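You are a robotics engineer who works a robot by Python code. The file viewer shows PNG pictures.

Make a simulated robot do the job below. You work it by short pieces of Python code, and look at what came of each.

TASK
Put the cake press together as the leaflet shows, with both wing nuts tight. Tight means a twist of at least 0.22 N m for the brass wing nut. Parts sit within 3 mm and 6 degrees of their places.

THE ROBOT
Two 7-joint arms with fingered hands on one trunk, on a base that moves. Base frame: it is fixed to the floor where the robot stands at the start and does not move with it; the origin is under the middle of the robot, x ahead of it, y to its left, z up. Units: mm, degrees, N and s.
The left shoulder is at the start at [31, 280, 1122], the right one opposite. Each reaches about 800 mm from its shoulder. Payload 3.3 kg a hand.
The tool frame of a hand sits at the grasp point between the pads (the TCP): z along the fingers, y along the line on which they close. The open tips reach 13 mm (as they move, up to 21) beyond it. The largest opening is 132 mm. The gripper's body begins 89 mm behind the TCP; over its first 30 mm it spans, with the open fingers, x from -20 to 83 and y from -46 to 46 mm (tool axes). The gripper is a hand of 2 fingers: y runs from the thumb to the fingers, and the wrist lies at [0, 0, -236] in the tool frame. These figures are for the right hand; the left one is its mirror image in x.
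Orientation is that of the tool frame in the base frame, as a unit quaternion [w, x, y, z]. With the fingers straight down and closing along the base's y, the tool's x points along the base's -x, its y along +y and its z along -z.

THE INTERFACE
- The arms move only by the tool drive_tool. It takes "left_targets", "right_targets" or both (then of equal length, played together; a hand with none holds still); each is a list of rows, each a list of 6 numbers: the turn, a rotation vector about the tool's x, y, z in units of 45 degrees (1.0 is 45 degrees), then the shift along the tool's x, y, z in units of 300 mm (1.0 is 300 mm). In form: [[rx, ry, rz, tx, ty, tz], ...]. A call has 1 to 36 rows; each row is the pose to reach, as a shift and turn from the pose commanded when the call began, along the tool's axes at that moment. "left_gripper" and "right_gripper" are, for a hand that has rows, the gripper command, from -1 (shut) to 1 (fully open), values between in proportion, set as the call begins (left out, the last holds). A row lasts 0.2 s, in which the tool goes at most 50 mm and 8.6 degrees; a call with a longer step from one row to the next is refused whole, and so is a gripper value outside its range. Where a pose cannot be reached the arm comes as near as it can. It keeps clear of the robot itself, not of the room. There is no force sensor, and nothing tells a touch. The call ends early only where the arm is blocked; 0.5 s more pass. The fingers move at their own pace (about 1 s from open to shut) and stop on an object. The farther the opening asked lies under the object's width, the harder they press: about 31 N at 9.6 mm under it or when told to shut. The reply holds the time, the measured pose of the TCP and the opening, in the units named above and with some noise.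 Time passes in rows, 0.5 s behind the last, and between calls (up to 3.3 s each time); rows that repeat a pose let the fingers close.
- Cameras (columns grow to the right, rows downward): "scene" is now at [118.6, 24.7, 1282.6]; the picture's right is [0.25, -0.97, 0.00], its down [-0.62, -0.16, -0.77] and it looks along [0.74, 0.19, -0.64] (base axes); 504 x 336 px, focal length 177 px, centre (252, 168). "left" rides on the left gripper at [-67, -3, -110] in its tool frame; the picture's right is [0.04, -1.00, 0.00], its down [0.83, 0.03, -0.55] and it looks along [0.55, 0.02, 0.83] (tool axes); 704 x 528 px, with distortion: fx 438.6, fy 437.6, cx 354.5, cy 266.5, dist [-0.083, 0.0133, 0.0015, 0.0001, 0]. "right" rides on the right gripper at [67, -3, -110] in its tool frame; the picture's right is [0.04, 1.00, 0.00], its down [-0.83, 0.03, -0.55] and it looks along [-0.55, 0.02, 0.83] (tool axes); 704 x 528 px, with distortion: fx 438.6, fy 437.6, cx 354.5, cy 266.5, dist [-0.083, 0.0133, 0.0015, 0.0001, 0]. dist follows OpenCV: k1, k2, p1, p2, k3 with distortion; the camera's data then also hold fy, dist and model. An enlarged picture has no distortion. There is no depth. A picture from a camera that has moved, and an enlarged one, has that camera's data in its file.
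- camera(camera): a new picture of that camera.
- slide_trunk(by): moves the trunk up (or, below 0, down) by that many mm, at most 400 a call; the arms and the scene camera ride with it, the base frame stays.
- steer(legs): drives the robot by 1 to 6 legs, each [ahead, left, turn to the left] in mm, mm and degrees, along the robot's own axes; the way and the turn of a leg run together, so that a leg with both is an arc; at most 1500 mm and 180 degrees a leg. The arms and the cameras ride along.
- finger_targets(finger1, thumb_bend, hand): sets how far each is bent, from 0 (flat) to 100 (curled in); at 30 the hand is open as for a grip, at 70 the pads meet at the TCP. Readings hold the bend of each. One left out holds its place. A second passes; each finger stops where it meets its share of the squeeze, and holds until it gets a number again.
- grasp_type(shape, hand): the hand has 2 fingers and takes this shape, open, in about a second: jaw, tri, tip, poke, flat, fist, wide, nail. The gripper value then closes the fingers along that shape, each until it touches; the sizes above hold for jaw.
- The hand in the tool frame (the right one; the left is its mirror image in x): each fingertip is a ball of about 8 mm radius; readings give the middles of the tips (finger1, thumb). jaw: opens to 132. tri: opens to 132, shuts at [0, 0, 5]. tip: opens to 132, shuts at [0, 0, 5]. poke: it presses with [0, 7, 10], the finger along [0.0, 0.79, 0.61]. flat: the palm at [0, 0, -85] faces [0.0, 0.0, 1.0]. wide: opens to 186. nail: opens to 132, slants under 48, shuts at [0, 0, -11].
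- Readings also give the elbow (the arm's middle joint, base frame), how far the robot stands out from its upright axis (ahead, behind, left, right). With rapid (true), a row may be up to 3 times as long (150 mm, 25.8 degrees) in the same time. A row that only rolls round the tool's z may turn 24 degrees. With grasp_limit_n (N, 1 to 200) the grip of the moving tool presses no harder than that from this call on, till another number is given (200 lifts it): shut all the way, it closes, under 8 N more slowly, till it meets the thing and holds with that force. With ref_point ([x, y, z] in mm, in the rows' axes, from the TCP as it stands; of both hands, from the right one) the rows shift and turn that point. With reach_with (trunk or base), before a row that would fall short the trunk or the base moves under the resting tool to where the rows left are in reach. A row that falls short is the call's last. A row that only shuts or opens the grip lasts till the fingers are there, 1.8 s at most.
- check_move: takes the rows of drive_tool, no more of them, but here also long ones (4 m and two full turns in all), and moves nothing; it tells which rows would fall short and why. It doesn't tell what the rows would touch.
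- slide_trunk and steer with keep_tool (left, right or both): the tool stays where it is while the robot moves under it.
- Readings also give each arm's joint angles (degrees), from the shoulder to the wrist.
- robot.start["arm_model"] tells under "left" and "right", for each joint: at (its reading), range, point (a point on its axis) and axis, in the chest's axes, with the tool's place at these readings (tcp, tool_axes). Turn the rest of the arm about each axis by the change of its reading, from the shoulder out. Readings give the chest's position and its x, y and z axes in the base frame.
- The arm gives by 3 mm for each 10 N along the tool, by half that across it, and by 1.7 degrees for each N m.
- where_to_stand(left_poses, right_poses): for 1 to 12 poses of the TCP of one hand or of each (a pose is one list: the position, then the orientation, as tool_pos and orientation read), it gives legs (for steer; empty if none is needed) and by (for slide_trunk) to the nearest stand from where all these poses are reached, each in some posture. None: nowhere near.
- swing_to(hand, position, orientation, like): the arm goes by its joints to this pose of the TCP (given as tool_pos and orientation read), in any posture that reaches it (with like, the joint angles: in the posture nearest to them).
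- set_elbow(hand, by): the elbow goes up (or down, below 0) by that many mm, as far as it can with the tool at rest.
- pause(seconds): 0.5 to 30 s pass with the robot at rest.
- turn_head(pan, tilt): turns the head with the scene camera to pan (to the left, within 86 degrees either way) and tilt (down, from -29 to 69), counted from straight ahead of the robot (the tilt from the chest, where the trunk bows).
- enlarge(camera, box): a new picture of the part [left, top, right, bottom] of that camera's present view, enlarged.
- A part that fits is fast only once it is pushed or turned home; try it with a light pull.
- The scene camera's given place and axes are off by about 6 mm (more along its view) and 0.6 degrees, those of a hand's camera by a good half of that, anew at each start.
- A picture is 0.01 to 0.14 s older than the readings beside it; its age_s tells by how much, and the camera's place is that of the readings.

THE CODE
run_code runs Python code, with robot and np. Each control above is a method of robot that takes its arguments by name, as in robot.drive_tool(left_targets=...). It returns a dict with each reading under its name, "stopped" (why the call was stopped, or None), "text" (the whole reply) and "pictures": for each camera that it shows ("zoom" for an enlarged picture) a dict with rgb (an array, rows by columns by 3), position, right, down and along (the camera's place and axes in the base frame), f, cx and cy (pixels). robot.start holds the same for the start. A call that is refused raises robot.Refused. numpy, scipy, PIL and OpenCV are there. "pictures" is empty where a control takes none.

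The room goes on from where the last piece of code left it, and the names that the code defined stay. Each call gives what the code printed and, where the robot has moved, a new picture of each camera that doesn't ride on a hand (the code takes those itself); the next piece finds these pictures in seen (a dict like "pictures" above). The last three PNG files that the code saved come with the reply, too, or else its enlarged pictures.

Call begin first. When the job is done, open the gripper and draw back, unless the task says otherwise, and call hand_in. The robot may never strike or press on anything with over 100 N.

Request:
begin()

```text
The code runs in /workdir/runs/start0.
clock: 0.0
left_tool_pos: [371.8, 291.3, 1090.7]
left_orientation: [-0.002, 0.0, 1.0, -0.001]
left_width: 131.9
left_shape: jaw
left_bend: [30.0, 30.0]
left_fingertips: [[-0.6, 74.6, 5.0], [-0.5, -75.8, 5.7]]
left_joint angles: [156.4, 23.9, -132.0, 92.3, -83.8, 54.6, -130.8]
left_elbow: [169.4, 378.7, 1360.6]
right_tool_pos: [405.8, -47.1, 1031.4]
right_orientation: [0.0, 0.0, 1.0, -0.001]
right_width: 131.8
right_shape: jaw
right_bend: [30.0, 30.0]
right_fingertips: [[-0.1, 74.7, 5.0], [-0.3, -74.3, 4.8]]
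right_joint angles: [135.8, -11.9, -114.3, 62.0, -83.9, 52.0, 67.2]
right_elbow: [243.5, -195.8, 1303.5]
trunk travel left (down, up): [-404.0, 357.0]
robot x, y, heading: [1.6, 0.1, 0.1]
stands out: [464.0, 280.0, 455.0, 340.0]
chest position: [15.8, 1.2, 1122.0]
chest axes: [[0.9985, -0.0001, -0.0541], [0.0, 1.0, -0.0012], [0.0541, 0.0012, 0.9985]]
head pan, tilt: [14.7, 39.8]
at 0 s; pictures: scene
```

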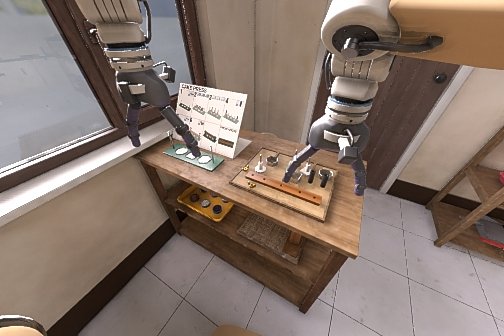

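```python
from PIL import Image
import cv2
def save(p,name):
    Image.fromarray(p['rgb']).save(name)
print(robot.start.keys())
print(robot.start['arm_model'])
r=robot.enlarge(camera='scene',box=[165,75,265,165]); save(r['pictures']['zoom'],'a.png')
print(r['text'])
r=robot.camera(camera='left'); save(r['pictures']['left'],'l.png')
r=robot.camera(camera='right'); save(r['pictures']['right'],'r.png')
```

```text
dict_keys(['stopped', 'text', 'clock', 'left_tool_pos', 'left_orientation', 'left_width', 'left_shape', 'left_bend', 'left_fingertips', 'left_joint angles', 'left_elbow', 'right_tool_pos', 'right_orientation', 'right_width', 'right_shape', 'right_bend', 'right_fingertips', 'right_joint angles', 'right_elbow', 'trunk travel left (down, up)', 'robot x, y, heading', 'stands out', 'chest position', 'chest axes', 'head pan, tilt', 'pictures', 'arm_model'])
{'left': {'at': [156.45, 23.92, -132.03, 92.29, -83.78, 54.63, -130.77], 'range': [[-66.0, 170.0], [-23.0, 147.0], [-147.0, 147.0], [2.0, 144.0], [-84.0, 84.0], [-115.0, 115.0], [-172.0, 172.0]], 'point': [[15.8, 212.8, 1.1], [15.8, 278.8, 1.1], [47.4, 314.2, 74.5], [142.0, 377.4, 246.0], [295.5, 250.5, 265.2], [341.4, 288.3, 226.8], [344.5, 288.4, 171.9]], 'axis': [[0.0001, -1.0, -0.0012], [-0.9182, -0.0006, 0.3962], [-0.3621, -0.4044, -0.8398], [0.5744, 0.6127, -0.5428], [-0.3912, -0.377, -0.8396], [-0.6525, 0.7569, -0.0358], [-0.0567, -0.0016, 0.9984]], 'slides': [False, False, False, False, False, False, False], 'tcp': [354.8, 288.7, -9.2], 'tool_axes': [[-0.9984, -0.0007, -0.0567], [-0.0008, 1.0, 0.0016], [0.0567, 0.0016, -0.9984]]}, 'right': {'at': [135.84, -11.85, -114.26, 61.98, -83.86, 52.02, 67.23], 'range': [[-66.0, 170.0], [-23.0, 147.0], [-147.0, 147.0], [2.0, 144.0], [-84.0, 84.0], [-115.0, 115.0], [-172.0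, 172.0]], 'point': [[15.8, -215.6, 0.5], [15.8, -281.6, 0.4], [75.1, -263.7, 62.0], [218.3, -196.8, 193.9], [325.2, -28.4, 209.4], [379.0, -50.0, 168.8], [382.2, -49.9, 113.9]], 'axis': [[0.0001, -1.0, -0.0012], [0.72, 0.0009, -0.6939], [0.6791, 0.2046, 0.7049], [-0.7151, 0.4013, 0.5724], [0.5217, -0.2388, 0.819], [0.3863, 0.9221, 0.0228], [0.0569, 0.0009, -0.9984]], 'slides': [False, False, False, False, False, False, False], 'tcp': [392.5, -49.8, -67.1], 'tool_axes': [[-0.9984, -0.0002, -0.0569], [-0.0002, 1.0, 0.0009], [0.0569, 0.0009, -0.9984]]}}
3.73 times; it has an f, cx and cy of its own
at 0 s; pictures: a.png, l.png, r.png
```

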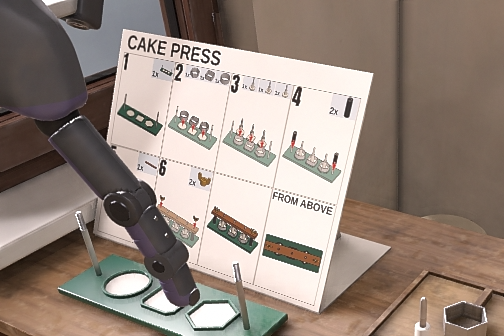

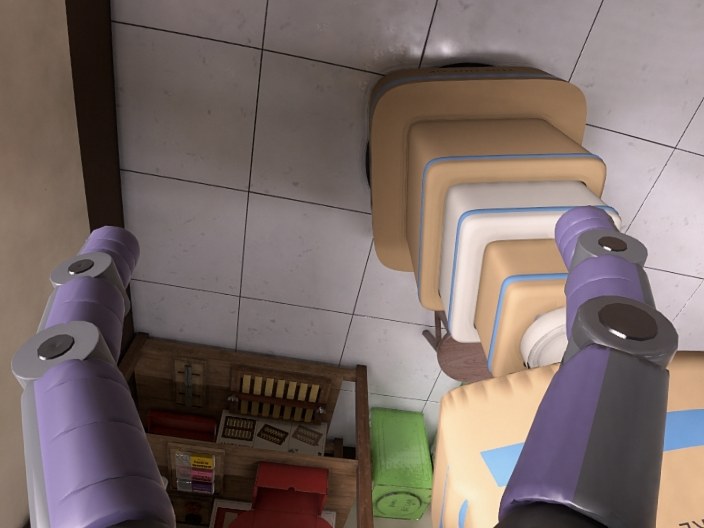

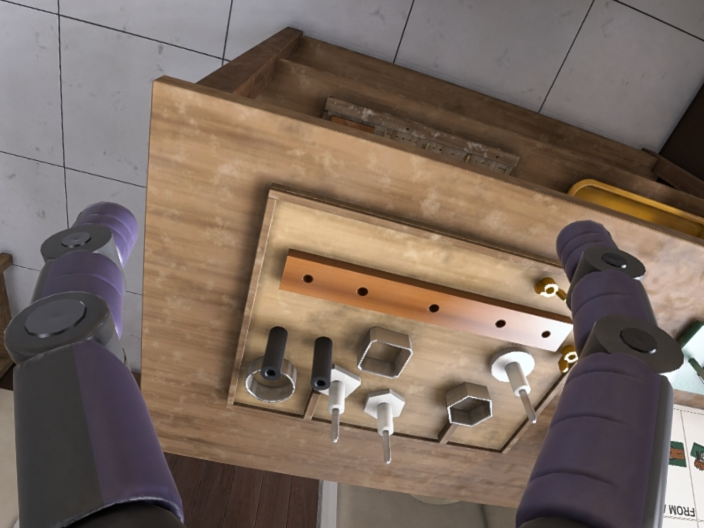

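```python
from scipy.spatial.transform import Rotation as Rot
import time
def Rq(q): return Rot.from_quat([q[1],q[2],q[3],q[0]]).as_matrix()
def qR(R):
    q=Rot.from_matrix(R).as_quat(); return [float(q[3]),float(q[0]),float(q[1]),float(q[2])]
def camK(p):
    K=np.array([[p['f'],0,p['cx']],[0,p.get('fy',p['f']),p['cy']],[0,0,1.]])
    d=np.array(p.get('dist',[0,0,0,0,0]),float)
    R=np.array([p['right'],p['down'],p['along']],float).T
    return K,d,R,np.array(p['position'],float)
def ray(p,uv):
    K,d,R,c=camK(p)
    n=cv2.undistortPoints(np.array([[uv]],float),K,d)[0,0]
    v=R@np.array([n[0],n[1],1.]); return c,v/np.linalg.norm(v)
def proj(p,X):
    K,d,R,c=camK(p)
    X=np.atleast_2d(np.array(X,float))
    Y=(X-c)@np.linalg.inv(R).T
    return cv2.projectPoints(Y,np.zeros(3),np.zeros(3),K,d)[0][:,0]
def onz(p,uv,z):
    c,v=ray(p,uv); return c+v*(z-c[2])/v[2]
def tri(obs):
    A=np.zeros((3,3));b=np.zeros(3)
    rs=[ray(p,uv) for p,uv in obs]
    for c,v in rs:
        M=np.eye(3)-np.outer(v,v);A+=M;b+=M@c
    X=np.linalg.solve(A,b)
    return X,[round(float(np.linalg.norm(np.cross(X-c,v))),1) for c,v in rs]
np.set_printoptions(precision=2,suppress=True,linewidth=160)
s0=robot.camera(camera='scene')['pictures']['scene']
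r0=robot.camera(camera='right')['pictures']['right']
print({k:v for k,v in r0.items() if k!='rgb'})
print({k:v for k,v in s0.items() if k!='rgb'})
print(tri([(s0,(358,258)),(r0,(154,78))]))
r=robot.enlarge(camera='scene',box=[225,140,345,230]); save(r['pictures']['zoom'],'a.png')
r=robot.enlarge(camera='right',box=[220,220,600,480]); save(r['pictures']['zoom'],'b.png')
r=robot.enlarge(camera='scene',box=[172,80,256,136]); save(r['pictures']['zoom'],'c.png')
```

```text
{'position': array([ 340.4,  -51.2, 1142.6]), 'right': array([-0.04,  1.  , -0.  ]), 'down': array([0.83, 0.03, 0.55]), 'along': array([ 0.55,  0.02, -0.83]), 'f': 438.6, 'cx': 354.5, 'cy': 266.5, 'fy': 437.6, 'dist': array([-0.08,  0.01,  0.  ,  0.  ,  0.  ]), 'model': 'radial', 'age_s': 0.043}
{'position': array([ 118.6,   24.7, 1282.6]), 'right': array([ 0.25, -0.97,  0.  ]), 'down': array([-0.62, -0.16, -0.77]), 'along': array([ 0.74,  0.19, -0.64]), 'f': 176.9, 'cx': 252.0, 'cy': 168.0, 'age_s': 0.037}
(array([ 411.72, -216.11,  757.84]), [2.4, 2.4])
at 0 s; pictures: a.png, b.png, c.png
```

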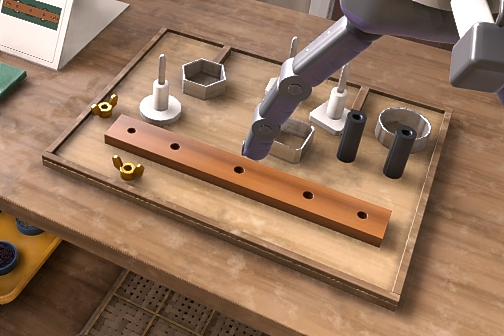

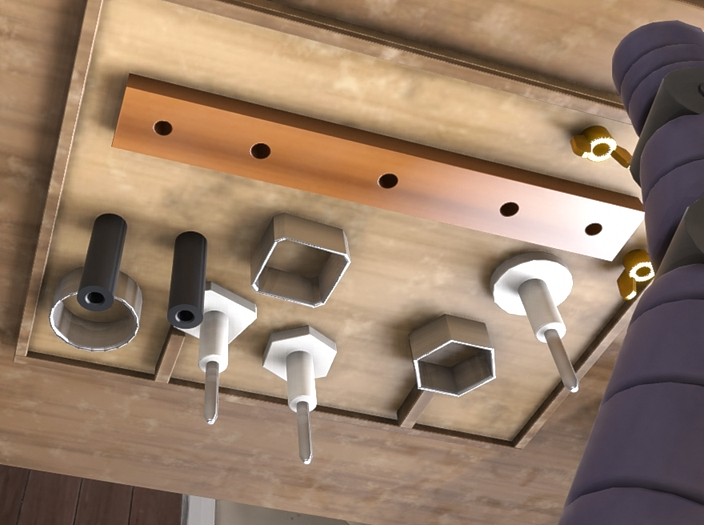

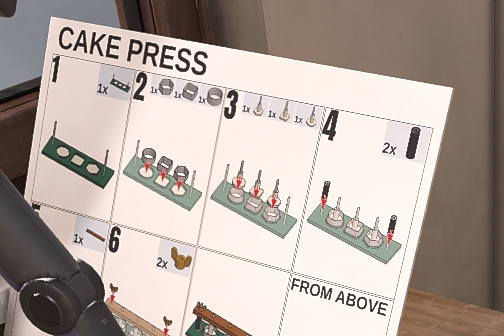

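```python
for n,uv in dict(tFL=(135,155),tFR=(358,258),tBR=(366,164),baseFL=(163,152),baseFR=(213,170),baseBR=(224,159),leafL=(171,140),leafR=(233,158),trayFL=(230,183),trayFR=(324,222),trayBR=(338,170),trayBL=(263,148)).items():
    print(n,onz(s0,uv,758))
for n,uv in dict(FR=(154,78),FL=(703,245),BR=(140,450),trFR=(272,187),trBR=(229,405),trBL=(503,452),h1=(308,279),h5=(546,334)).items():
    print(n,onz(r0,uv,758 if n[0]!='h' else 778))
```

```text
tFL [671.07 780.22 758.  ]
tFR [ 411.2  -213.36  758.  ]
tBR [ 888.17 -331.99  758.  ]
baseFL [729.92 660.04 758.  ]
baseFR [663.72 350.91 758.  ]
baseBR [753.94 333.23 758.  ]
leafL [844.64 690.42 758.  ]
leafR [772.9  293.25 758.  ]
trayFL [604.63 247.28 758.  ]
trayFR [ 509.75 -124.54  758.  ]
trayBR [ 808.16 -199.01  758.  ]
trayBL [897.49 168.3  758.  ]
FR [ 411.75 -218.7   758.  ]
FL [551.99 328.66 758.  ]
BR [ 947.25 -357.73  758.  ]
trFR [ 508.64 -123.97  758.  ]
trBR [ 829.1  -204.01  758.  ]
trBL [922.89 194.87 758.  ]
h1 [599.8  -89.66 778.  ]
h5 [665.07 177.12 778.  ]
at 0 s; pictures: none, as the robot has not moved
```

```python
l0=robot.camera(camera='left')['pictures']['left']
for z in (50,100,200,300): print(z,onz(l0,(480,66),z),onz(l0,(372,160),z))
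print('wall',onz(l0,(112,20),0),onz(l0,(122,200),0))
TH=np.radians(-14.4)
U=np.array([np.cos(TH),np.sin(TH),0]);V=np.array([-np.sin(TH),np.cos(TH),0]);Z=np.array([0,0,1.])
def uv(X): return np.array([X@U,X@V,X[2]])
parts=dict(round=((271,383),785),sp1=((273,370),820),sp2=((320,382),820),sqm=((385,358),785),hexm=((470,410),785),plR=((512,365),770),plS=((338,385),770),plH=((384,405),770),n1=((550,291),770),n2=((572,358),770),bar=((434,308),778))
for n,(p,z) in parts.items(): 
    X=onz(r0,p,z); print(n,X,uv(X))
def Rdown(yaw):  # yaw 0: tool x along -x base, y along +y
    return Rot.from_euler('z',yaw,degrees=True).as_matrix()@np.diag([-1.,1,-1])
P=[list(onz(r0,p,z))+qR(Rdown(-14.4)) for p,z in parts.values()]
B=[list(564*U+v*V+z*Z)+qR(Rdown(-14.4)) for v,z in ((520,780),(800,900))]
print(robot.where_to_stand(right_poses=P)['text'])
print(robot.where_to_stand(right_poses=P[:10]+B)['text'])
P2=[p[:3]+qR(Rdown(180-14.4)) for p in P];B2=[p[:3]+qR(Rdown(180-14.4)) for p in B]
print(robot.where_to_stand(left_poses=P2[:10]+B2)['text'])
r=robot.turn_head(pan=70,tilt=40); save(robot.camera(camera='scene')['pictures']['scene'],'a.png')
r=robot.turn_head(pan=0,tilt=69); save(robot.camera(camera='scene')['pictures']['scene'],'b.png')
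r=robot.turn_head(pan=15,tilt=40)
```

```text
50 [256.57 -14.22  50.  ] [ 22.16 256.92  50.  ]
100 [264.51  -1.03 100.  ] [ 40.29 258.32 100.  ]
200 [280.39  25.34 200.  ] [ 76.54 261.12 200.  ]
300 [296.27  51.71 300.  ] [112.8  263.91 300.  ]
wall [404.73 891.93   0.  ] [ -83.59 1019.3     0.  ]
round [ 750.36 -136.75  785.  ] [760.79  54.16 785.  ]
sp1 [ 689.72 -124.78  820.  ] [699.08  50.66 820.  ]
sp2 [705.89 -75.15 820.  ] [702.4  102.76 820.  ]
sqm [701.89  -3.37 785.  ] [680.68 171.29 785.  ]
hexm [790.96 112.31 785.  ] [738.18 305.49 785.  ]
plR [723.79 154.47 770.  ] [662.63 329.62 770.  ]
plS [767.03 -56.35 770.  ] [756.94 136.17 770.  ]
plH [803.21   4.24 770.  ] [776.93 203.86 770.  ]
n1 [610.54 168.57 770.  ] [549.44 315.11 770.  ]
n2 [710.05 226.31 770.  ] [631.46 395.78 770.  ]
bar [632.22  44.   778.  ] [601.41 199.85 778.  ]
legs: [[225.0, 225.0, 0.0], [0.0, 0.0, 30.0]]
by: 0.0
legs: [[225.0, 300.0, 0.0], [0.0, 0.0, 60.0]]
by: 100.0
legs: [[225.0, 225.0, 0.0], [0.0, 0.0, -90.0]]
by: 100.0
at 5 s; pictures: scene, a.png, b.png
```

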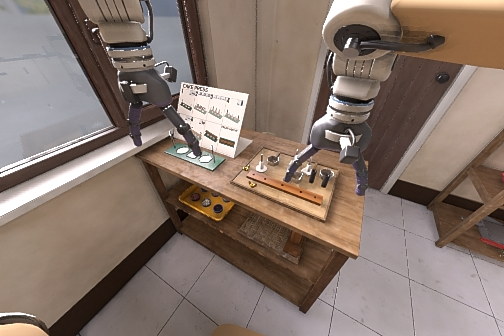

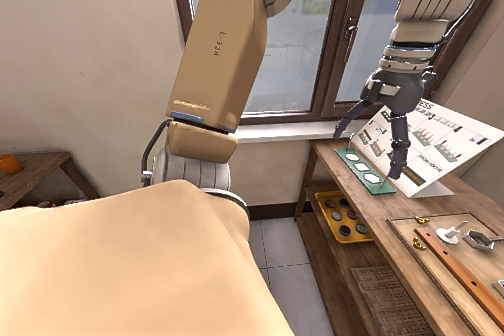

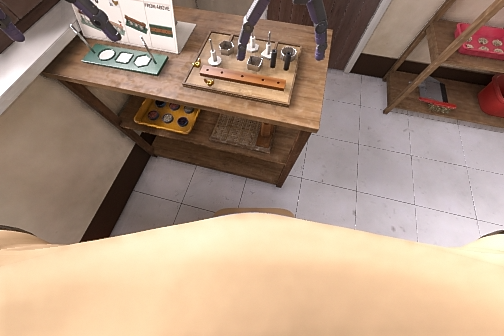

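```python
AM=robot.start['arm_model']
def fk(h,q):
    m=AM[h];T=np.eye(4);pts=[];axs=[]
    for i in range(7):
        a=np.array(m['axis'][i]);a=a/np.linalg.norm(a);p=np.array(m['point'][i])
        pts.append(T[:3,:3]@p+T[:3,3]);axs.append(T[:3,:3]@a)
        R=Rot.from_rotvec(a*np.radians(q[i]-m['at'][i])).as_matrix()
        Ti=np.eye(4);Ti[:3,:3]=R;Ti[:3,3]=p-R@p;T=T@Ti
    return T[:3,:3]@np.array(m['tcp'])+T[:3,3],T[:3,:3]@np.array(m['tool_axes']).T,np.array(pts),np.array(axs)
from scipy.optimize import least_squares
def ik(h,p,R,q0,w=0.0):
    rg=np.array(AM[h]['range'],float)
    q0=np.clip(q0,rg[:,0]+1.1,rg[:,1]-1.1)
    def f(q):
        a,B,_,_=fk(h,q)
        return np.r_[a-p,Rot.from_matrix(B@R.T).as_rotvec()*300,w*(q-q0)]
    s=least_squares(f,q0,bounds=(rg[:,0]+1,rg[:,1]-1),max_nfev=60)
    return s.x,np.linalg.norm(s.fun[:6])
for e in (2,10,20,40,60,90):
    q=list(AM['right']['at']);q[3]=e
    _,_,pts,_=fk('right',q);print(e,np.linalg.norm(pts[5]-pts[1]))
r=robot.slide_trunk(by=-60);print(r['text'])
r=robot.slide_trunk(by=120);print(r['text'])
```

```text
2 502.70558687873273
10 504.85707811904246
20 504.253408215081
40 492.125668696769
60 465.84570415878494
90 402.106379469526
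clock: 6.1
left_tool_pos: [372.9, 291.7, 1032.0]
left_orientation: [-0.001, 0.0, 1.0, -0.001]
left_width: 131.9
left_shape: jaw
left_bend: [30.0, 30.0]
left_fingertips: [[-0.6, 74.6, 5.0], [-0.5, -75.8, 5.7]]
left_joint angles: [159.1, 24.7, -131.7, 94.1, -83.5, 54.8, -129.6]
left_elbow: [169.7, 381.7, 1298.8]
right_tool_pos: [407.7, -46.9, 972.9]
right_orientation: [0.001, 0.0, 1.0, -0.001]
right_width: 131.8
right_shape: jaw
right_bend: [30.0, 30.0]
right_fingertips: [[-0.1, 74.7, 5.0], [-0.3, -74.3, 4.8]]
right_joint angles: [137.9, -10.7, -112.5, 64.5, -83.9, 51.0, 69.1]
right_elbow: [249.4, -200.5, 1247.8]
trunk travel left (down, up): [-344.0, 417.0]
robot x, y, heading: [1.6, 0.1, 0.1]
stands out: [464.0, 280.0, 459.0, 340.0]
chest position: [19.7, 1.1, 1061.9]
chest axes: [[0.9965, -0.0001, -0.0834], [0.0, 1.0, -0.0011], [0.0834, 0.0011, 0.9965]]
head pan, tilt: [15.0, 39.9]
clock: 8.0
left_tool_pos: [372.6, 292.6, 1150.7]
left_orientation: [-0.003, 0.0, 1.0, -0.001]
left_width: 131.9
left_shape: jaw
left_bend: [30.0, 30.0]
left_fingertips: [[-0.6, 74.6, 5.0], [-0.5, -75.8, 5.7]]
left_joint angles: [154.6, 23.2, -132.6, 91.0, -83.5, 54.8, -131.5]
left_elbow: [169.2, 379.0, 1420.4]
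right_tool_pos: [408.0, -47.8, 1091.1]
right_orientation: [0.0, 0.0, 1.0, -0.001]
right_width: 131.8
right_shape: jaw
right_bend: [30.0, 30.0]
right_fingertips: [[-0.1, 74.7, 5.0], [-0.3, -74.3, 4.8]]
right_joint angles: [134.4, -13.0, -116.1, 59.9, -83.7, 53.3, 65.7]
right_elbow: [242.2, -189.7, 1362.2]
trunk travel left (down, up): [-464.0, 297.0]
robot x, y, heading: [1.6, 0.1, 0.1]
stands out: [464.0, 280.0, 453.0, 341.0]
chest position: [10.8, 0.9, 1182.2]
chest axes: [[0.9995, 0.0, -0.0328], [0.0, 1.0, -0.0013], [0.0328, 0.0013, 0.9995]]
head pan, tilt: [15.0, 39.9]
at 8 s; pictures: scene
```

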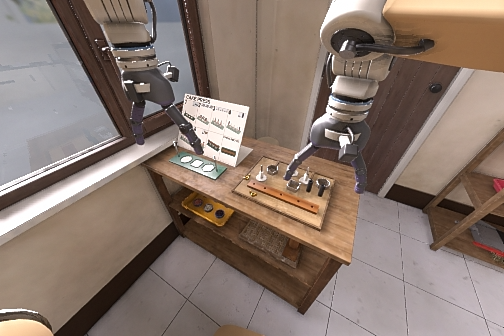

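```python
rng=np.random.default_rng(0)
def best_ik(h,p,R,n=6,seeds=()):
    rg=np.array(AM[h]['range'],float);out=[]
    for i in range(n+len(seeds)):
        q0=np.array(seeds[i],float) if i<len(seeds) else rng.uniform(rg[:,0],rg[:,1])
        q,e=ik(h,p,R,q0)
        if e<1:
            out.append((np.min(np.minimum(q-rg[:,0],rg[:,1]-q)),q))
    out.sort(key=lambda t:-t[0]);return out
t=time.time()
for dx,dy in ((400,-130),(250,-130),(100,-130),(0,-300),(-100,-300),(-250,-320),(-350,-320)):
    o=best_ik('right',np.array([16+dx,-281+dy,-380]),Rdown(-90),n=8)
    print(dx,dy,[ (round(m),np.round(q)) for m,q in o[:3]])
print(time.time()-t)
```

```text
400 -130 [(3, array([ 101.,   -5.,  133.,   82.,   50.,   16., -169.]))]
250 -130 [(7, array([101., -11., 125., 122.,  56.,  -7., 165.])), (4, array([113.,   2., 143., 123.,  33.,  -4., 160.])), (4, array([-62., 119.,  29., 122., -52.,  -6., 142.]))]
100 -130 []
0 -300 [(25, array([  30.,  122., -100.,  119.,  -22.,    0.,   84.])), (24, array([-40., 123., -77., 119.,  29.,  -0.,  98.])), (21, array([  60.,  126., -107.,  118.,  -45.,   -2.,   78.]))]
-100 -300 [(25, array([  19.,  122., -122.,  116.,    9.,    4.,   74.])), (13, array([157.,  68.,  73., 114.,  38.,   2.,  83.])), (8, array([162.,  67.,  71., 115.,  35.,   2.,  82.]))]
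-250 -320 [(16, array([ 78.,  98., 124.,  83.,  68.,   4.,  89.])), (4, array([ 63., 100., 143.,  84.,  64.,   7.,  86.])), (3, array([ -63.,   83., -103.,   81.,   76.,   -1.,   92.]))]
-350 -320 [(6, array([ -33.,   25.,  140.,   68.,   13., -109., -147.])), (4, array([103., 122.,  85.,  41.,  80.,   0., 107.])), (2, array([107., 122.,  77.,  39.,  82.,  -5., 111.]))]
5.502176523208618
at 8 s; pictures: none, as the robot has not moved
```

```python
_M={h:(np.array(AM[h]['axis'])/np.linalg.norm(AM[h]['axis'],axis=1)[:,None],np.array(AM[h]['point']),np.array(AM[h]['at']),np.array(AM[h]['range'],float),np.array(AM[h]['tcp']),np.array(AM[h]['tool_axes']).T) for h in AM}
def skew(a): return np.array([[0,-a[2],a[1]],[a[2],0,-a[0]],[-a[1],a[0],0]])
_K={h:[skew(a) for a in _M[h][0]] for h in AM}
def fk(h,q):
    A,P,at,rg,tcp,ta=_M[h];R=np.eye(3);t=np.zeros(3);pts=np.zeros((7,3));axs=np.zeros((7,3))
    th=np.radians(np.array(q)-at)
    for i in range(7):
        pts[i]=R@P[i]+t;axs[i]=R@A[i];K=_K[h][i]
        R=R@(np.eye(3)+np.sin(th[i])*K+(1-np.cos(th[i]))*K@K);t=pts[i]-R@P[i]
    return R@tcp+t,R@ta,pts,axs
def ik(h,p,R,q0,it=60,opt=True,free7=False):
    rg=_M[h][3].copy()
    if free7: rg[6]=[-1e4,1e4]
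    q=np.clip(np.array(q0,float),rg[:,0]+1,rg[:,1]-1)
    for k in range(it):
        a,B,pts,axs=fk(h,q)
        e=np.r_[p-a,cv2.Rodrigues(R@B.T)[0].ravel()*250]
        J=np.r_[np.cross(axs,a-pts).T,axs.T*250]*np.pi/180
        Ji=J.T@np.linalg.inv(J@J.T+0.01*np.eye(6))
        dq=Ji@e
        if opt and k<it-8:
            g=8*(np.exp(-(q-rg[:,0])/15)-np.exp(-(rg[:,1]-q)/15))
            dq+=(np.eye(7)-Ji@J)@g*2
        dq*=min(1,20/max(1e-9,abs(dq).max()))
        q=np.clip(q+dq,rg[:,0]+.5,rg[:,1]-.5)
    return q,np.linalg.norm(e)
def margin(h,q,n=7):
    rg=_M[h][3];return np.min(np.minimum(q-rg[:,0],rg[:,1]-q)[:n])
def best_ik(h,p,R,n=6,seeds=(),free7=False):
    rg=_M[h][3];out=[]
    for i in range(n+len(seeds)):
        q0=np.array(seeds[i],float) if i<len(seeds) else rng.uniform(rg[:,0],rg[:,1])
        q,e=ik(h,p,R,q0,free7=free7)
        if e<1.5: out.append((margin(h,q,6 if free7 else 7),q))
    out.sort(key=lambda t:-t[0]);return out
t=time.time()
for dz in (-330,-430,-530):
    print('dz',dz)
    for dx in (450,350,250,150,0,-150,-300):
        row=[]
        for dy in (200,100,0,-100,-200,-300,-400):
            o=best_ik('right',np.array([16+dx,-281+dy,dz]),Rdown(-90),n=5,seeds=[AM['right']['at']],free7=True)
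            row.append('%3d'%o[0][0] if o else '  .')
        print('%5d'%dx,' '.join(row))
print(time.time()-t)
```

```text
dz -330
  450  10  20  19  16  14  17   .
  350  22  22  19  15  12  23  16
  250  22  14   9  13   3  27  21
  150   9   .   .   .   9  30  34
    0   .   .   .   .   .  21  23
 -150   .   .   .   .   9  21  14
 -300   .   .   .   .   .   .   4
dz -430
  450   7  22  22  22  25   .   .
  350  21  24  22  22  23  22   .
  250  21  22  21  20  22  23  25
  150  13   8   3   8  22  39  31
    0   .   .   .   .  11  31  41
 -150   .   .   3   8  22   7  32
 -300   .   .   7   4   7   9  14
dz -530
  450   .  13  15  30   .   .   .
  350  18  25  28  31  32  31   .
  250  21  24  28  32  37  39  26
  150  19  22  26  29  40  49  47
    0  21  11  15  19  30  48  49
 -150  19  20   0  29  40  42  35
 -300   6  12  15  19  25  23   .
24.514355182647705
at 8 s; pictures: none, as the robot has not moved
```

```python
LAST={}
def upd(r):
    if 'right_tool_pos' in r: LAST.update({k:v for k,v in r.items() if k not in('pictures',)})
    if r.get('stopped'): print('STOPPED:',r['stopped'])
    return r
def pose(h='right',r=None):
    r=r or LAST
    return np.array(r[h+'_tool_pos'],float),Rq(r[h+'_orientation'])
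def rows_to(p0,R0,p1,R1,step=30,astep=6,nmin=1):
    d=R0.T@(np.array(p1)-p0); rv=Rot.from_matrix(R0.T@R1).as_rotvec(degrees=True)
    n=int(max(nmin,np.ceil(np.linalg.norm(d)/step),np.ceil(np.linalg.norm(rv)/astep)))
    return [list(map(float,np.r_[rv/45,d/300]*(i+1)/n)) for i in range(n)]
def st(h='right'):
    p,R=pose(h)
    print(h,'p',p,'uv',uv(p),'z-axis',R[:,2].round(3),'w',LAST[h+'_width'],'q',LAST[h+'_joint angles'],'base',LAST['robot x, y, heading'])
ps=[]
for i in range(8):
    r=upd(robot.pause(seconds=0.5)); ps.append(list(r['right_tool_pos'])+list(r['right_orientation'])+list(r['robot x, y, heading'])+list(r['right_joint angles']))
print(np.array(ps).round(3).tolist())
r=robot.camera(camera='right');print(r.keys())
p,R=pose('left')
rows=rows_to(p,R,p+np.array([-170,90,-200]),R)
print(robot.check_move(left_targets=rows)['text'])
```

```text
[[406.4, -47.9, 1091.9, 0.0, 0.0, 1.0, -0.001, 1.6, 0.1, 0.1, 134.5, -13.0, -116.1, 59.9, -83.7, 53.3, 65.7], [406.3, -47.9, 1092.0, 0.0, 0.0, 1.0, -0.001, 1.6, 0.1, 0.1, 134.5, -13.0, -116.1, 59.9, -83.7, 53.3, 65.7], [406.3, -47.9, 1092.0, 0.0, 0.0, 1.0, -0.001, 1.6, 0.1, 0.1, 134.5, -13.0, -116.1, 59.9, -83.7, 53.4, 65.7], [406.3, -47.9, 1092.0, 0.0, 0.0, 1.0, -0.001, 1.6, 0.1, 0.1, 134.5, -13.0, -116.1, 59.9, -83.7, 53.4, 65.7], [406.3, -47.9, 1092.0, 0.0, 0.0, 1.0, -0.001, 1.6, 0.1, 0.1, 134.5, -13.0, -116.1, 59.9, -83.7, 53.4, 65.7], [406.3, -47.9, 1092.0, 0.0, 0.0, 1.0, -0.001, 1.6, 0.1, 0.1, 134.5, -13.0, -116.1, 59.9, -83.7, 53.4, 65.7], [406.3, -47.9, 1092.1, 0.0, 0.0, 1.0, -0.001, 1.6, 0.1, 0.1, 134.5, -13.0, -116.1, 59.9, -83.7, 53.4, 65.7], [406.3, -47.9, 1092.1, 0.0, 0.0, 1.0, -0.001, 1.6, 0.1, 0.1, 134.5, -13.0, -116.1, 59.9, -83.7, 53.4, 65.7]]
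dict_keys(['stopped', 'text', 'taken', 'pictures'])
left hand would fall short: row 9, 10 (row 9: joint 3, 4 at its end (1 is at the shoulder); short by 29.0 mm and 0.0 degrees; the last pose is in reach with the trunk moved by 100.0 mm; with reach_with the robot looks for a place from which the rows are in reach)
left fingertips at the last pose, as now bent (base frame): [[202.0, 455.0, 946.0], [202.0, 306.0, 946.0]]
at 12 s; pictures: scene
```

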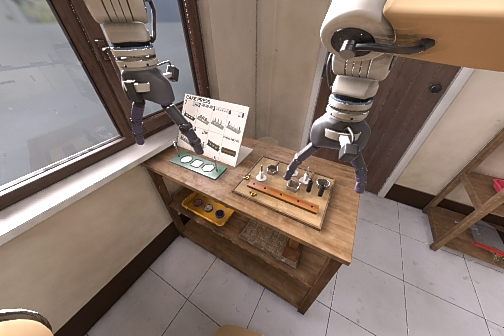

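```python
p,R=pose('left')
rows=rows_to(p,R,np.array([250,330,790.]),R)
print(robot.check_move(left_targets=rows)['text'])
c=robot.check_move(left_targets=rows)
if 'fall short' not in c['text']:
    r=upd(robot.drive_tool(left_targets=rows)); print(r['text'])
    r=robot.enlarge(camera='scene',box=[172,88,256,144]); save(r['pictures']['zoom'],'a.png')
    r=robot.enlarge(camera='scene',box=[165,128,249,184]); save(r['pictures']['zoom'],'b.png')
```

```text
every row is in reach
left fingertips at the last pose, as now bent (base frame): [[249.0, 404.0, 787.0], [249.0, 255.0, 787.0]]
clock: 15.9
left_tool_pos: [248.0, 329.3, 792.0]
left_orientation: [-0.002, 0.0, 1.0, -0.001]
left_width: 131.9
left_shape: jaw
left_bend: [30.0, 30.0]
left_fingertips: [[-0.6, 74.6, 5.0], [-0.5, -75.8, 5.7]]
left_joint angles: [97.7, 54.7, -126.0, 133.1, -64.0, -17.9, -106.9]
left_elbow: [212.7, 502.9, 1190.1]
right_tool_pos: [406.4, -47.8, 1092.1]
right_orientation: [0.0, 0.0, 1.0, -0.002]
right_width: 131.8
right_shape: jaw
right_bend: [30.0, 30.0]
right_fingertips: [[-0.1, 74.7, 5.0], [-0.3, -74.3, 4.8]]
right_joint angles: [133.9, -12.5, -115.5, 60.5, -83.6, 52.4, 66.2]
right_elbow: [241.9, -191.6, 1365.5]
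left joints allow a turn about the tool's z of: [60.0, -280.0]
trunk travel left (down, up): [-464.0, 297.0]
robot x, y, heading: [1.6, 0.1, 0.1]
stands out: [455.0, 280.0, 577.0, 340.0]
chest position: [9.9, 2.4, 1185.7]
chest axes: [[0.9995, 0.0, -0.0314], [0.0, 1.0, -0.0018], [0.0314, 0.0018, 0.9995]]
head pan, tilt: [15.0, 39.9]
at 16 s; pictures: scene, a.png, b.png
```

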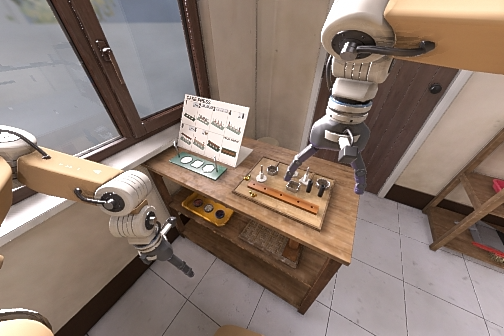

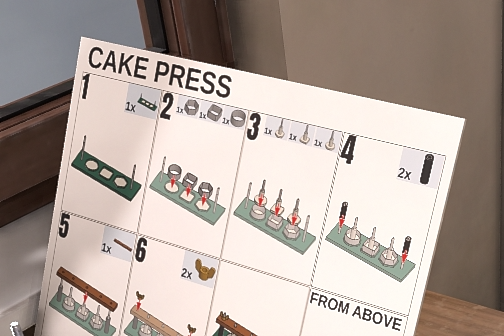

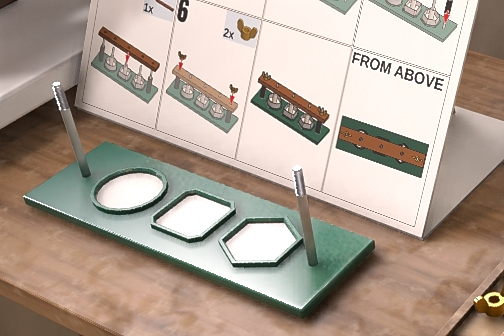

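```python
r=upd(robot.steer(legs=[[0,0,75.5]])); print(r['robot x, y, heading'],r['stands out'])
def goto_base(u,v,head=75.6,**kw):
    x,y,h=LAST['robot x, y, heading'];d=(u*U+v*V)[:2]-np.array([x,y]);a=np.radians(h)
    leg=[float(d[0]*np.cos(a)+d[1]*np.sin(a)),float(-d[0]*np.sin(a)+d[1]*np.cos(a)),float(head-h)]
    r=upd(robot.steer(legs=[leg],**kw));x,y,h=r['robot x, y, heading'];print('base',uv(np.array([x,y,0]))[:2],h)
goto_base(130,300)
r=upd(robot.turn_head(pan=-60,tilt=45));print(r['text'])
```

```text
[-5.3, 2.8, 75.2] [455.0, 280.0, 578.0, 340.0]
base [133.07 299.61] 75.5
clock: 24.1
left_tool_pos: [-51.7, 579.6, 792.0]
left_orientation: [0.001, -0.613, 0.79, -0.001]
left_width: 131.9
left_shape: jaw
left_bend: [30.0, 30.0]
left_fingertips: [[-0.6, 74.6, 5.0], [-0.5, -75.8, 5.7]]
left_joint angles: [97.6, 54.8, -126.0, 132.9, -63.9, -17.9, -107.1]
left_elbow: [-230.2, 587.4, 1193.0]
right_tool_pos: [351.9, 638.5, 1092.2]
right_orientation: [0.002, -0.614, 0.789, -0.002]
right_width: 131.8
right_shape: jaw
right_bend: [30.0, 30.0]
right_fingertips: [[-0.1, 74.7, 5.0], [-0.3, -74.3, 4.8]]
right_joint angles: [133.9, -12.6, -115.5, 60.5, -83.6, 52.4, 66.2]
right_elbow: [451.4, 443.5, 1361.5]
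trunk travel left (down, up): [-468.0, 293.0]
robot x, y, heading: [203.1, 256.7, 75.5]
stands out: [455.0, 291.0, 578.0, 340.0]
chest position: [206.3, 267.1, 1186.4]
chest axes: [[0.2472, 0.9685, -0.0314], [-0.9689, 0.2473, -0.0018], [0.0061, 0.0309, 0.9995]]
head pan, tilt: [-60.1, 44.9]
at 24 s; pictures: scene
```

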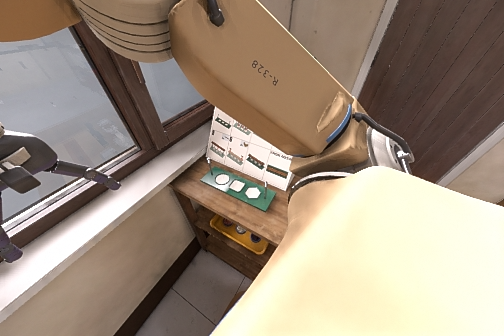

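```python
def W(u,v,z): return u*U+v*V+z*Z
def Rt(yaw,tilt=0,roll=0):
    return Rdown(yaw-14.4)@Rot.from_euler('y',-tilt,degrees=True).as_matrix()@Rot.from_euler('x',roll,degrees=True).as_matrix()
def mv(p1,R1=None,h='right',step=30,astep=6,grip=None,check=True,nmin=1,**kw):
    p,R=pose(h)
    if R1 is None: R1=R
    rows=rows_to(p,R,p1,R1,step,astep,nmin)
    if len(rows)>36: raise Exception('too long')
    if check:
        c=robot.check_move(**{h+'_targets':rows})
        if 'every row is in reach' not in c['text']:
            print(c['text']); raise Exception('not in reach')
    a={h+'_targets':rows}
    if grip is not None: a[h+'_gripper']=grip
    r=upd(robot.drive_tool(**a,**kw))
    p2,R2=pose(h)
    return p2-p1,Rot.from_matrix(R2@R1.T).as_rotvec(degrees=True)
def cam(c='right',name=None):
    p=robot.camera(camera=c)['pictures'][c]
    if c in('left','right'): p['tool']=pose(c)
    if name: save(p,name)
    return p
def zoom(box,c='right',name=None):
    p=robot.enlarge(camera=c,box=[int(round(b)) for b in box])['pictures']['zoom']
    if c in('left','right'): p['tool']=pose(c)
    if name: save(p,name)
    return p
print(uv(Rt(0,20)[:,2]))
print(mv(W(470,660,980),Rt(0,20)));st()
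p1=cam(name='a.png')
```

```text
[ 0.34  0.   -0.94]
(array([ 0.43, -2.18, -0.3 ]), array([-0.19,  0.28, -0.23]))
right p [619.8 520.2 979.7] uv [470.96 657.99 979.7 ] z-axis [ 0.33 -0.09 -0.94] w 131.8 q [133.7, 24.4, -132.2, 116.0, -75.4, 21.9, 167.0] base [203.1, 256.7, 75.5]
at 28 s; pictures: scene, a.png
```

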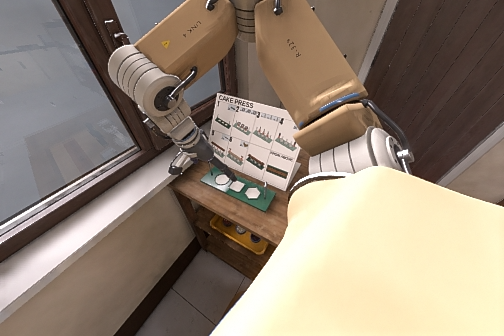

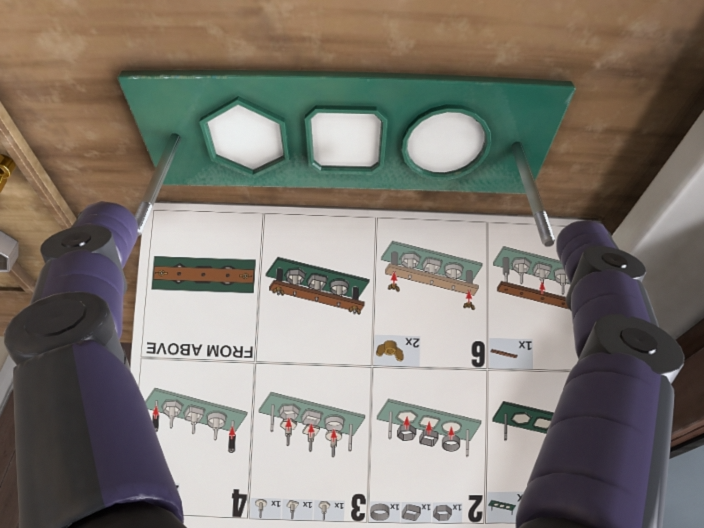

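```python
def saver(p,name): Image.fromarray(p['rgb'][::-1,::-1]).save(name)
saver(zoom([245,350,495,528]),'a.png')
saver(zoom([140,205,380,385]),'b.png')
saver(zoom([365,205,595,378]),'c.png')
```

```text
at 28 s; pictures: a.png, b.png, c.png
```

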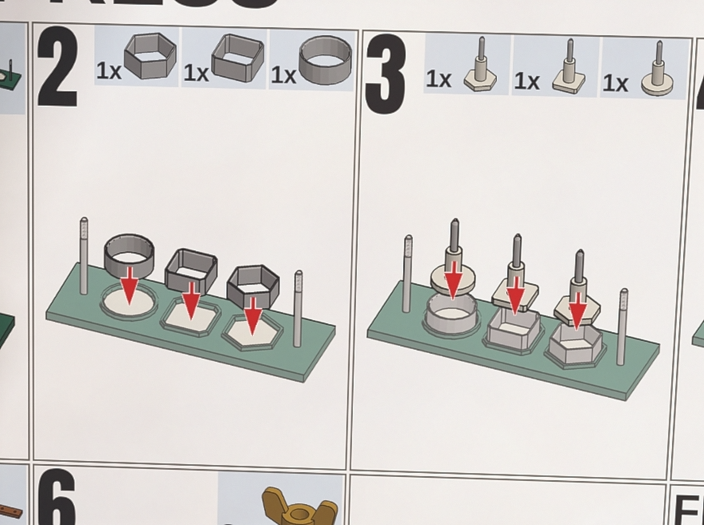

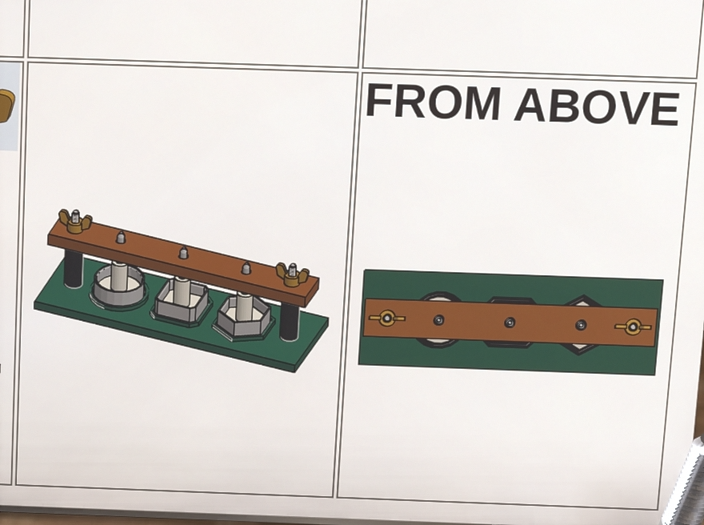

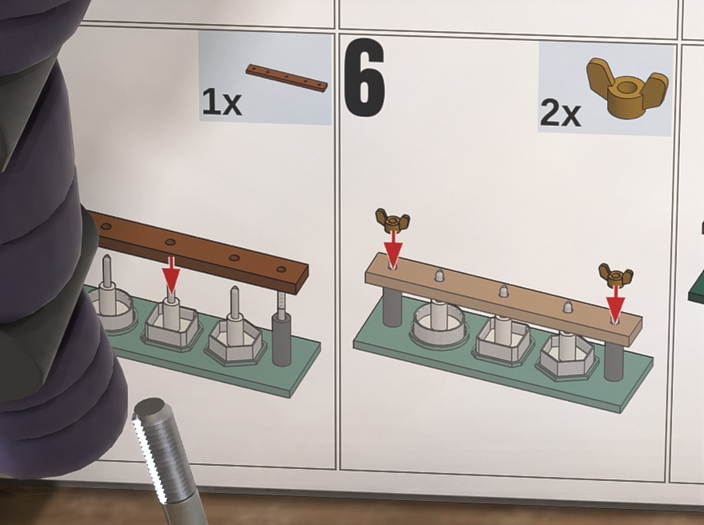

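```python
import pickle
VW=[]
def view(name=None):
    upd(robot.pause(seconds=0.5))
    p=cam(name=name);p['q']=LAST['right_joint angles'];p['basepose']=LAST['robot x, y, heading'];VW.append(p);return p
view()
for k,(u,v,z,yaw,tilt) in enumerate([(520,660,930,0,0),(520,600,930,30,0),(540,570,930,60,0),(560,570,930,90,0)]):
    print(mv(W(u,v,z),Rt(yaw,tilt)));st();view('v%d.png'%k)
def montage(ps,name,cols=2,scale=1):
    ims=[p['rgb'] if isinstance(p,dict) else p for p in ps]
    h=max(i.shape[0] for i in ims);w=max(i.shape[1] for i in ims)
    rows=(len(ims)+cols-1)//cols;M=np.zeros((rows*h,cols*w,3),np.uint8)
    for k,i in enumerate(ims): M[k//cols*h:k//cols*h+i.shape[0],k%cols*w:k%cols*w+i.shape[1]]=i
    if scale!=1: M=cv2.resize(M,None,fx=scale,fy=scale,interpolation=cv2.INTER_AREA)
    Image.fromarray(M).save(name)
import os
for k in range(4): os.remove('v%d.png'%k)
montage(VW[1:5],'a.png')
```

```text
(array([ 0.4 ,  2.45, -3.2 ]), array([ 0.2 , -0.26, -0.08]))
right p [668.2 512.4 926.8] uv [519.78 662.48 926.8 ] z-axis [ 0.  0. -1.] w 131.8 q [129.0, 51.9, -133.2, 111.4, -70.4, 15.6, 144.0] base [203.1, 256.7, 75.5]
(array([1.42, 0.27, 4.2 ]), array([-0.24,  0.08,  0.03]))
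right p [654.3 452.1 934.2] uv [521.31 600.61 934.2 ] z-axis [-0. -0. -1.] w 131.8 q [135.5, 60.9, -133.5, 127.6, -75.1, 13.5, 120.6] base [203.1, 256.7, 75.5]
(array([-1.09, -0.3 , -0.7 ]), array([ 0.04, -0.11,  0.2 ]))
right p [663.7 417.5 929.3] uv [539.02 569.44 929.3 ] z-axis [ 0.  0. -1.] w 131.8 q [141.4, 68.6, -136.8, 133.7, -79.4, 12.0, 89.1] base [203.1, 256.7, 75.5]
(array([ 1.24, -1.43, -0.3 ]), array([0.22, 0.46, 0.27]))
right p [685.4 411.4 929.7] uv [561.56 568.93 929.7 ] z-axis [-0.01  0.   -1.  ] w 131.8 q [143.7, 73.1, -138.1, 130.2, -82.8, 11.9, 51.8] base [203.1, 256.7, 75.5]
at 37 s; pictures: scene, a.png
```

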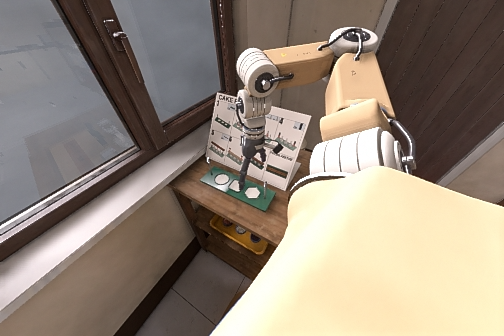

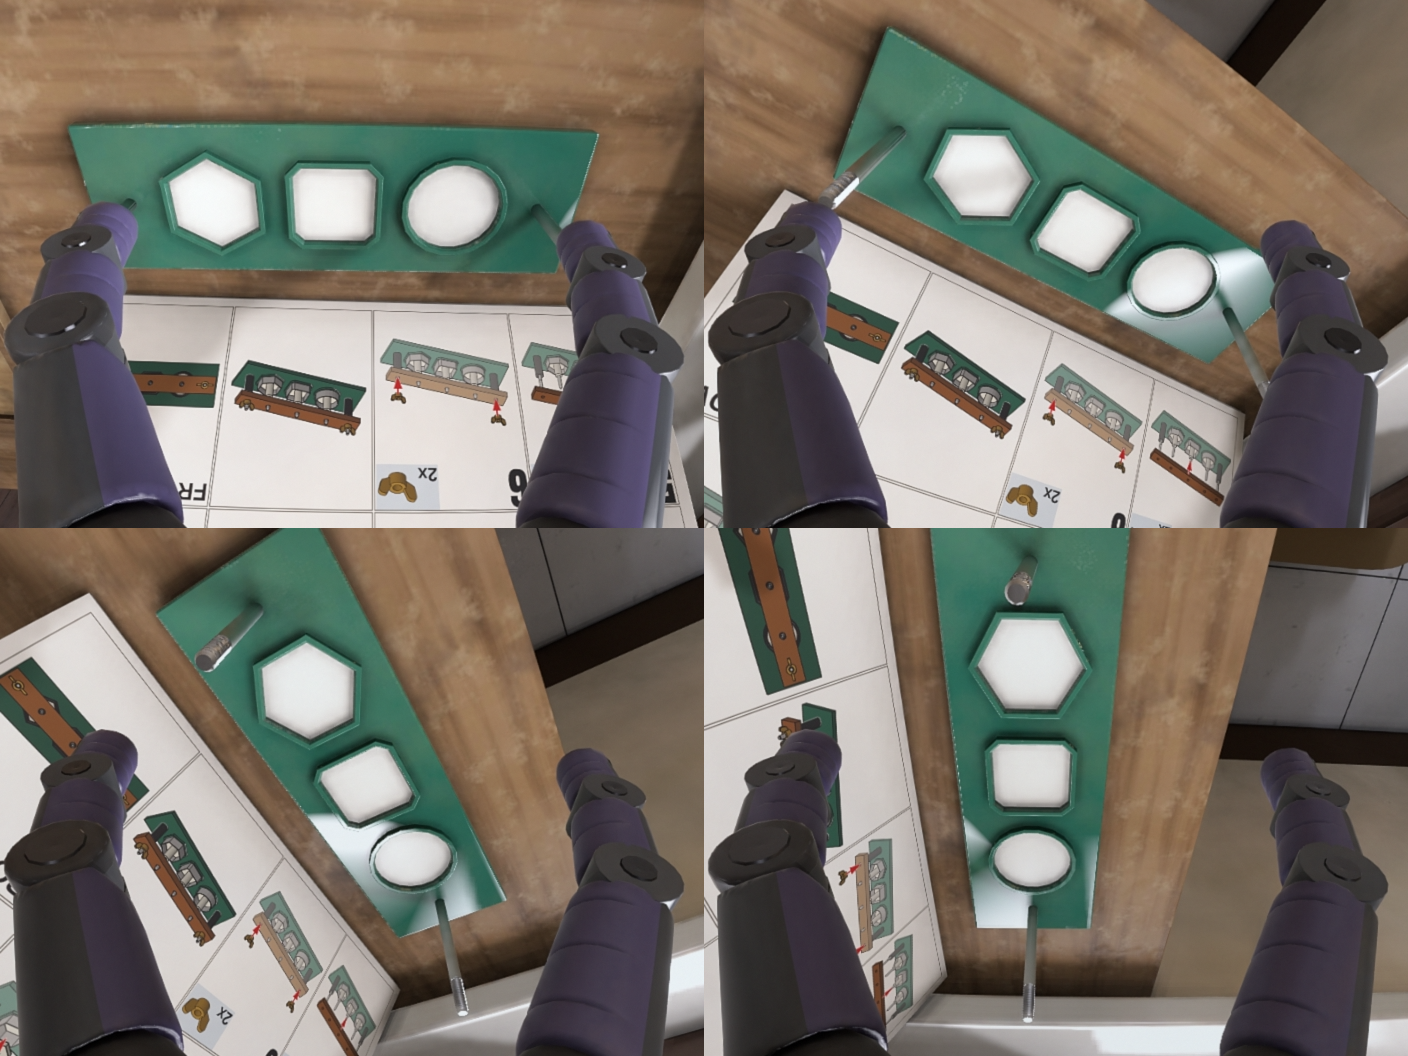

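```python
print([ (uv(v['tool'][0])) for v in VW])
for k,(u,v,z,yaw,tilt,roll) in enumerate([(545,640,930,90,0,0),(550,620,940,120,0,0),(560,650,950,150,0,0),(560,660,950,180,0,0),(560,680,950,210,0,0),(550,730,950,240,0,0),(545,740,940,265,0,0)]):
    try:
        print(mv(W(u,v,z),Rt(yaw,tilt,roll)));view();st()
    except Exception as e: print(e);break
montage(VW[5:],'a.png',cols=3,scale=0.7)
```

```text
[array([471.03, 658.12, 979.2 ]), array([519.73, 662.26, 927.1 ]), array([521.26, 600.4 , 933.8 ]), array([538.9 , 569.51, 929.5 ]), array([561.48, 568.81, 929.6 ])]
(array([-0.24,  1.54,  1.1 ]), array([-0.02, -0.16,  0.11]))
right p [686.9 486.1 931. ] uv [544.43 641.65 931.  ] z-axis [ 0. -0. -1.] w 131.8 q [133.2, 57.2, -136.4, 114.4, -72.4, 14.9, 50.7] base [203.1, 256.7, 75.5]
(array([-0.21, -1.94, -1.6 ]), array([ 0.25, -0.05, -0.07]))
right p [686.7 462.2 938.4] uv [550.18 618.45 938.4 ] z-axis [-0.  0. -1.] w 131.8 q [139.7, 60.9, -139.5, 120.0, -74.4, 15.5, 21.8] base [203.1, 256.7, 75.5]
(array([0.05, 1.09, 0.3 ]), array([-0.22, -0.53, -0.16]))
right p [704.2 491.2 950.2] uv [559.92 650.9  950.2 ] z-axis [ 0.01 -0.   -1.  ] w 131.8 q [138.4, 55.4, -140.9, 110.2, -72.6, 19.3, -13.4] base [203.1, 256.7, 75.5]
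(array([ 0.96, -0.5 ,  0.5 ]), array([0.17, 0.44, 0.04]))
right p [707.5 499.3 950.1] uv [561.1  659.56 950.1 ] z-axis [-0.01  0.   -1.  ] w 131.8 q [136.6, 55.3, -138.9, 107.2, -73.2, 20.0, -45.6] base [203.1, 256.7, 75.5]
(array([-1.02,  1.03,  0.1 ]), array([-0.24,  0.08,  0.27]))
right p [710.4 520.4 950. ] uv [558.66 680.72 950.  ] z-axis [-0. -0. -1.] w 131.8 q [133.1, 51.3, -137.7, 101.1, -72.4, 21.5, -77.5] base [203.1, 256.7, 75.5]
(array([ 0.34, -0.49,  1.5 ]), array([ 0.04, -0.11,  0.05]))
right p [714.5 569.8 951.8] uv [550.35 729.59 951.8 ] z-axis [ 0.  0. -1.] w 131.8 q [127.4, 42.1, -137.8, 87.2, -69.1, 26.4, -110.8] base [203.1, 256.7, 75.5]
(array([-0.61, -1.12, -0.6 ]), array([-0.25, -0.04, -0.23]))
right p [711.3 580.2 939.6] uv [544.66 738.87 939.6 ] z-axis [-0. -0. -1.] w 131.8 q [123.9, 40.2, -136.2, 83.4, -68.9, 26.6, -136.2] base [203.1, 256.7, 75.5]
at 50 s; pictures: scene, a.png
```

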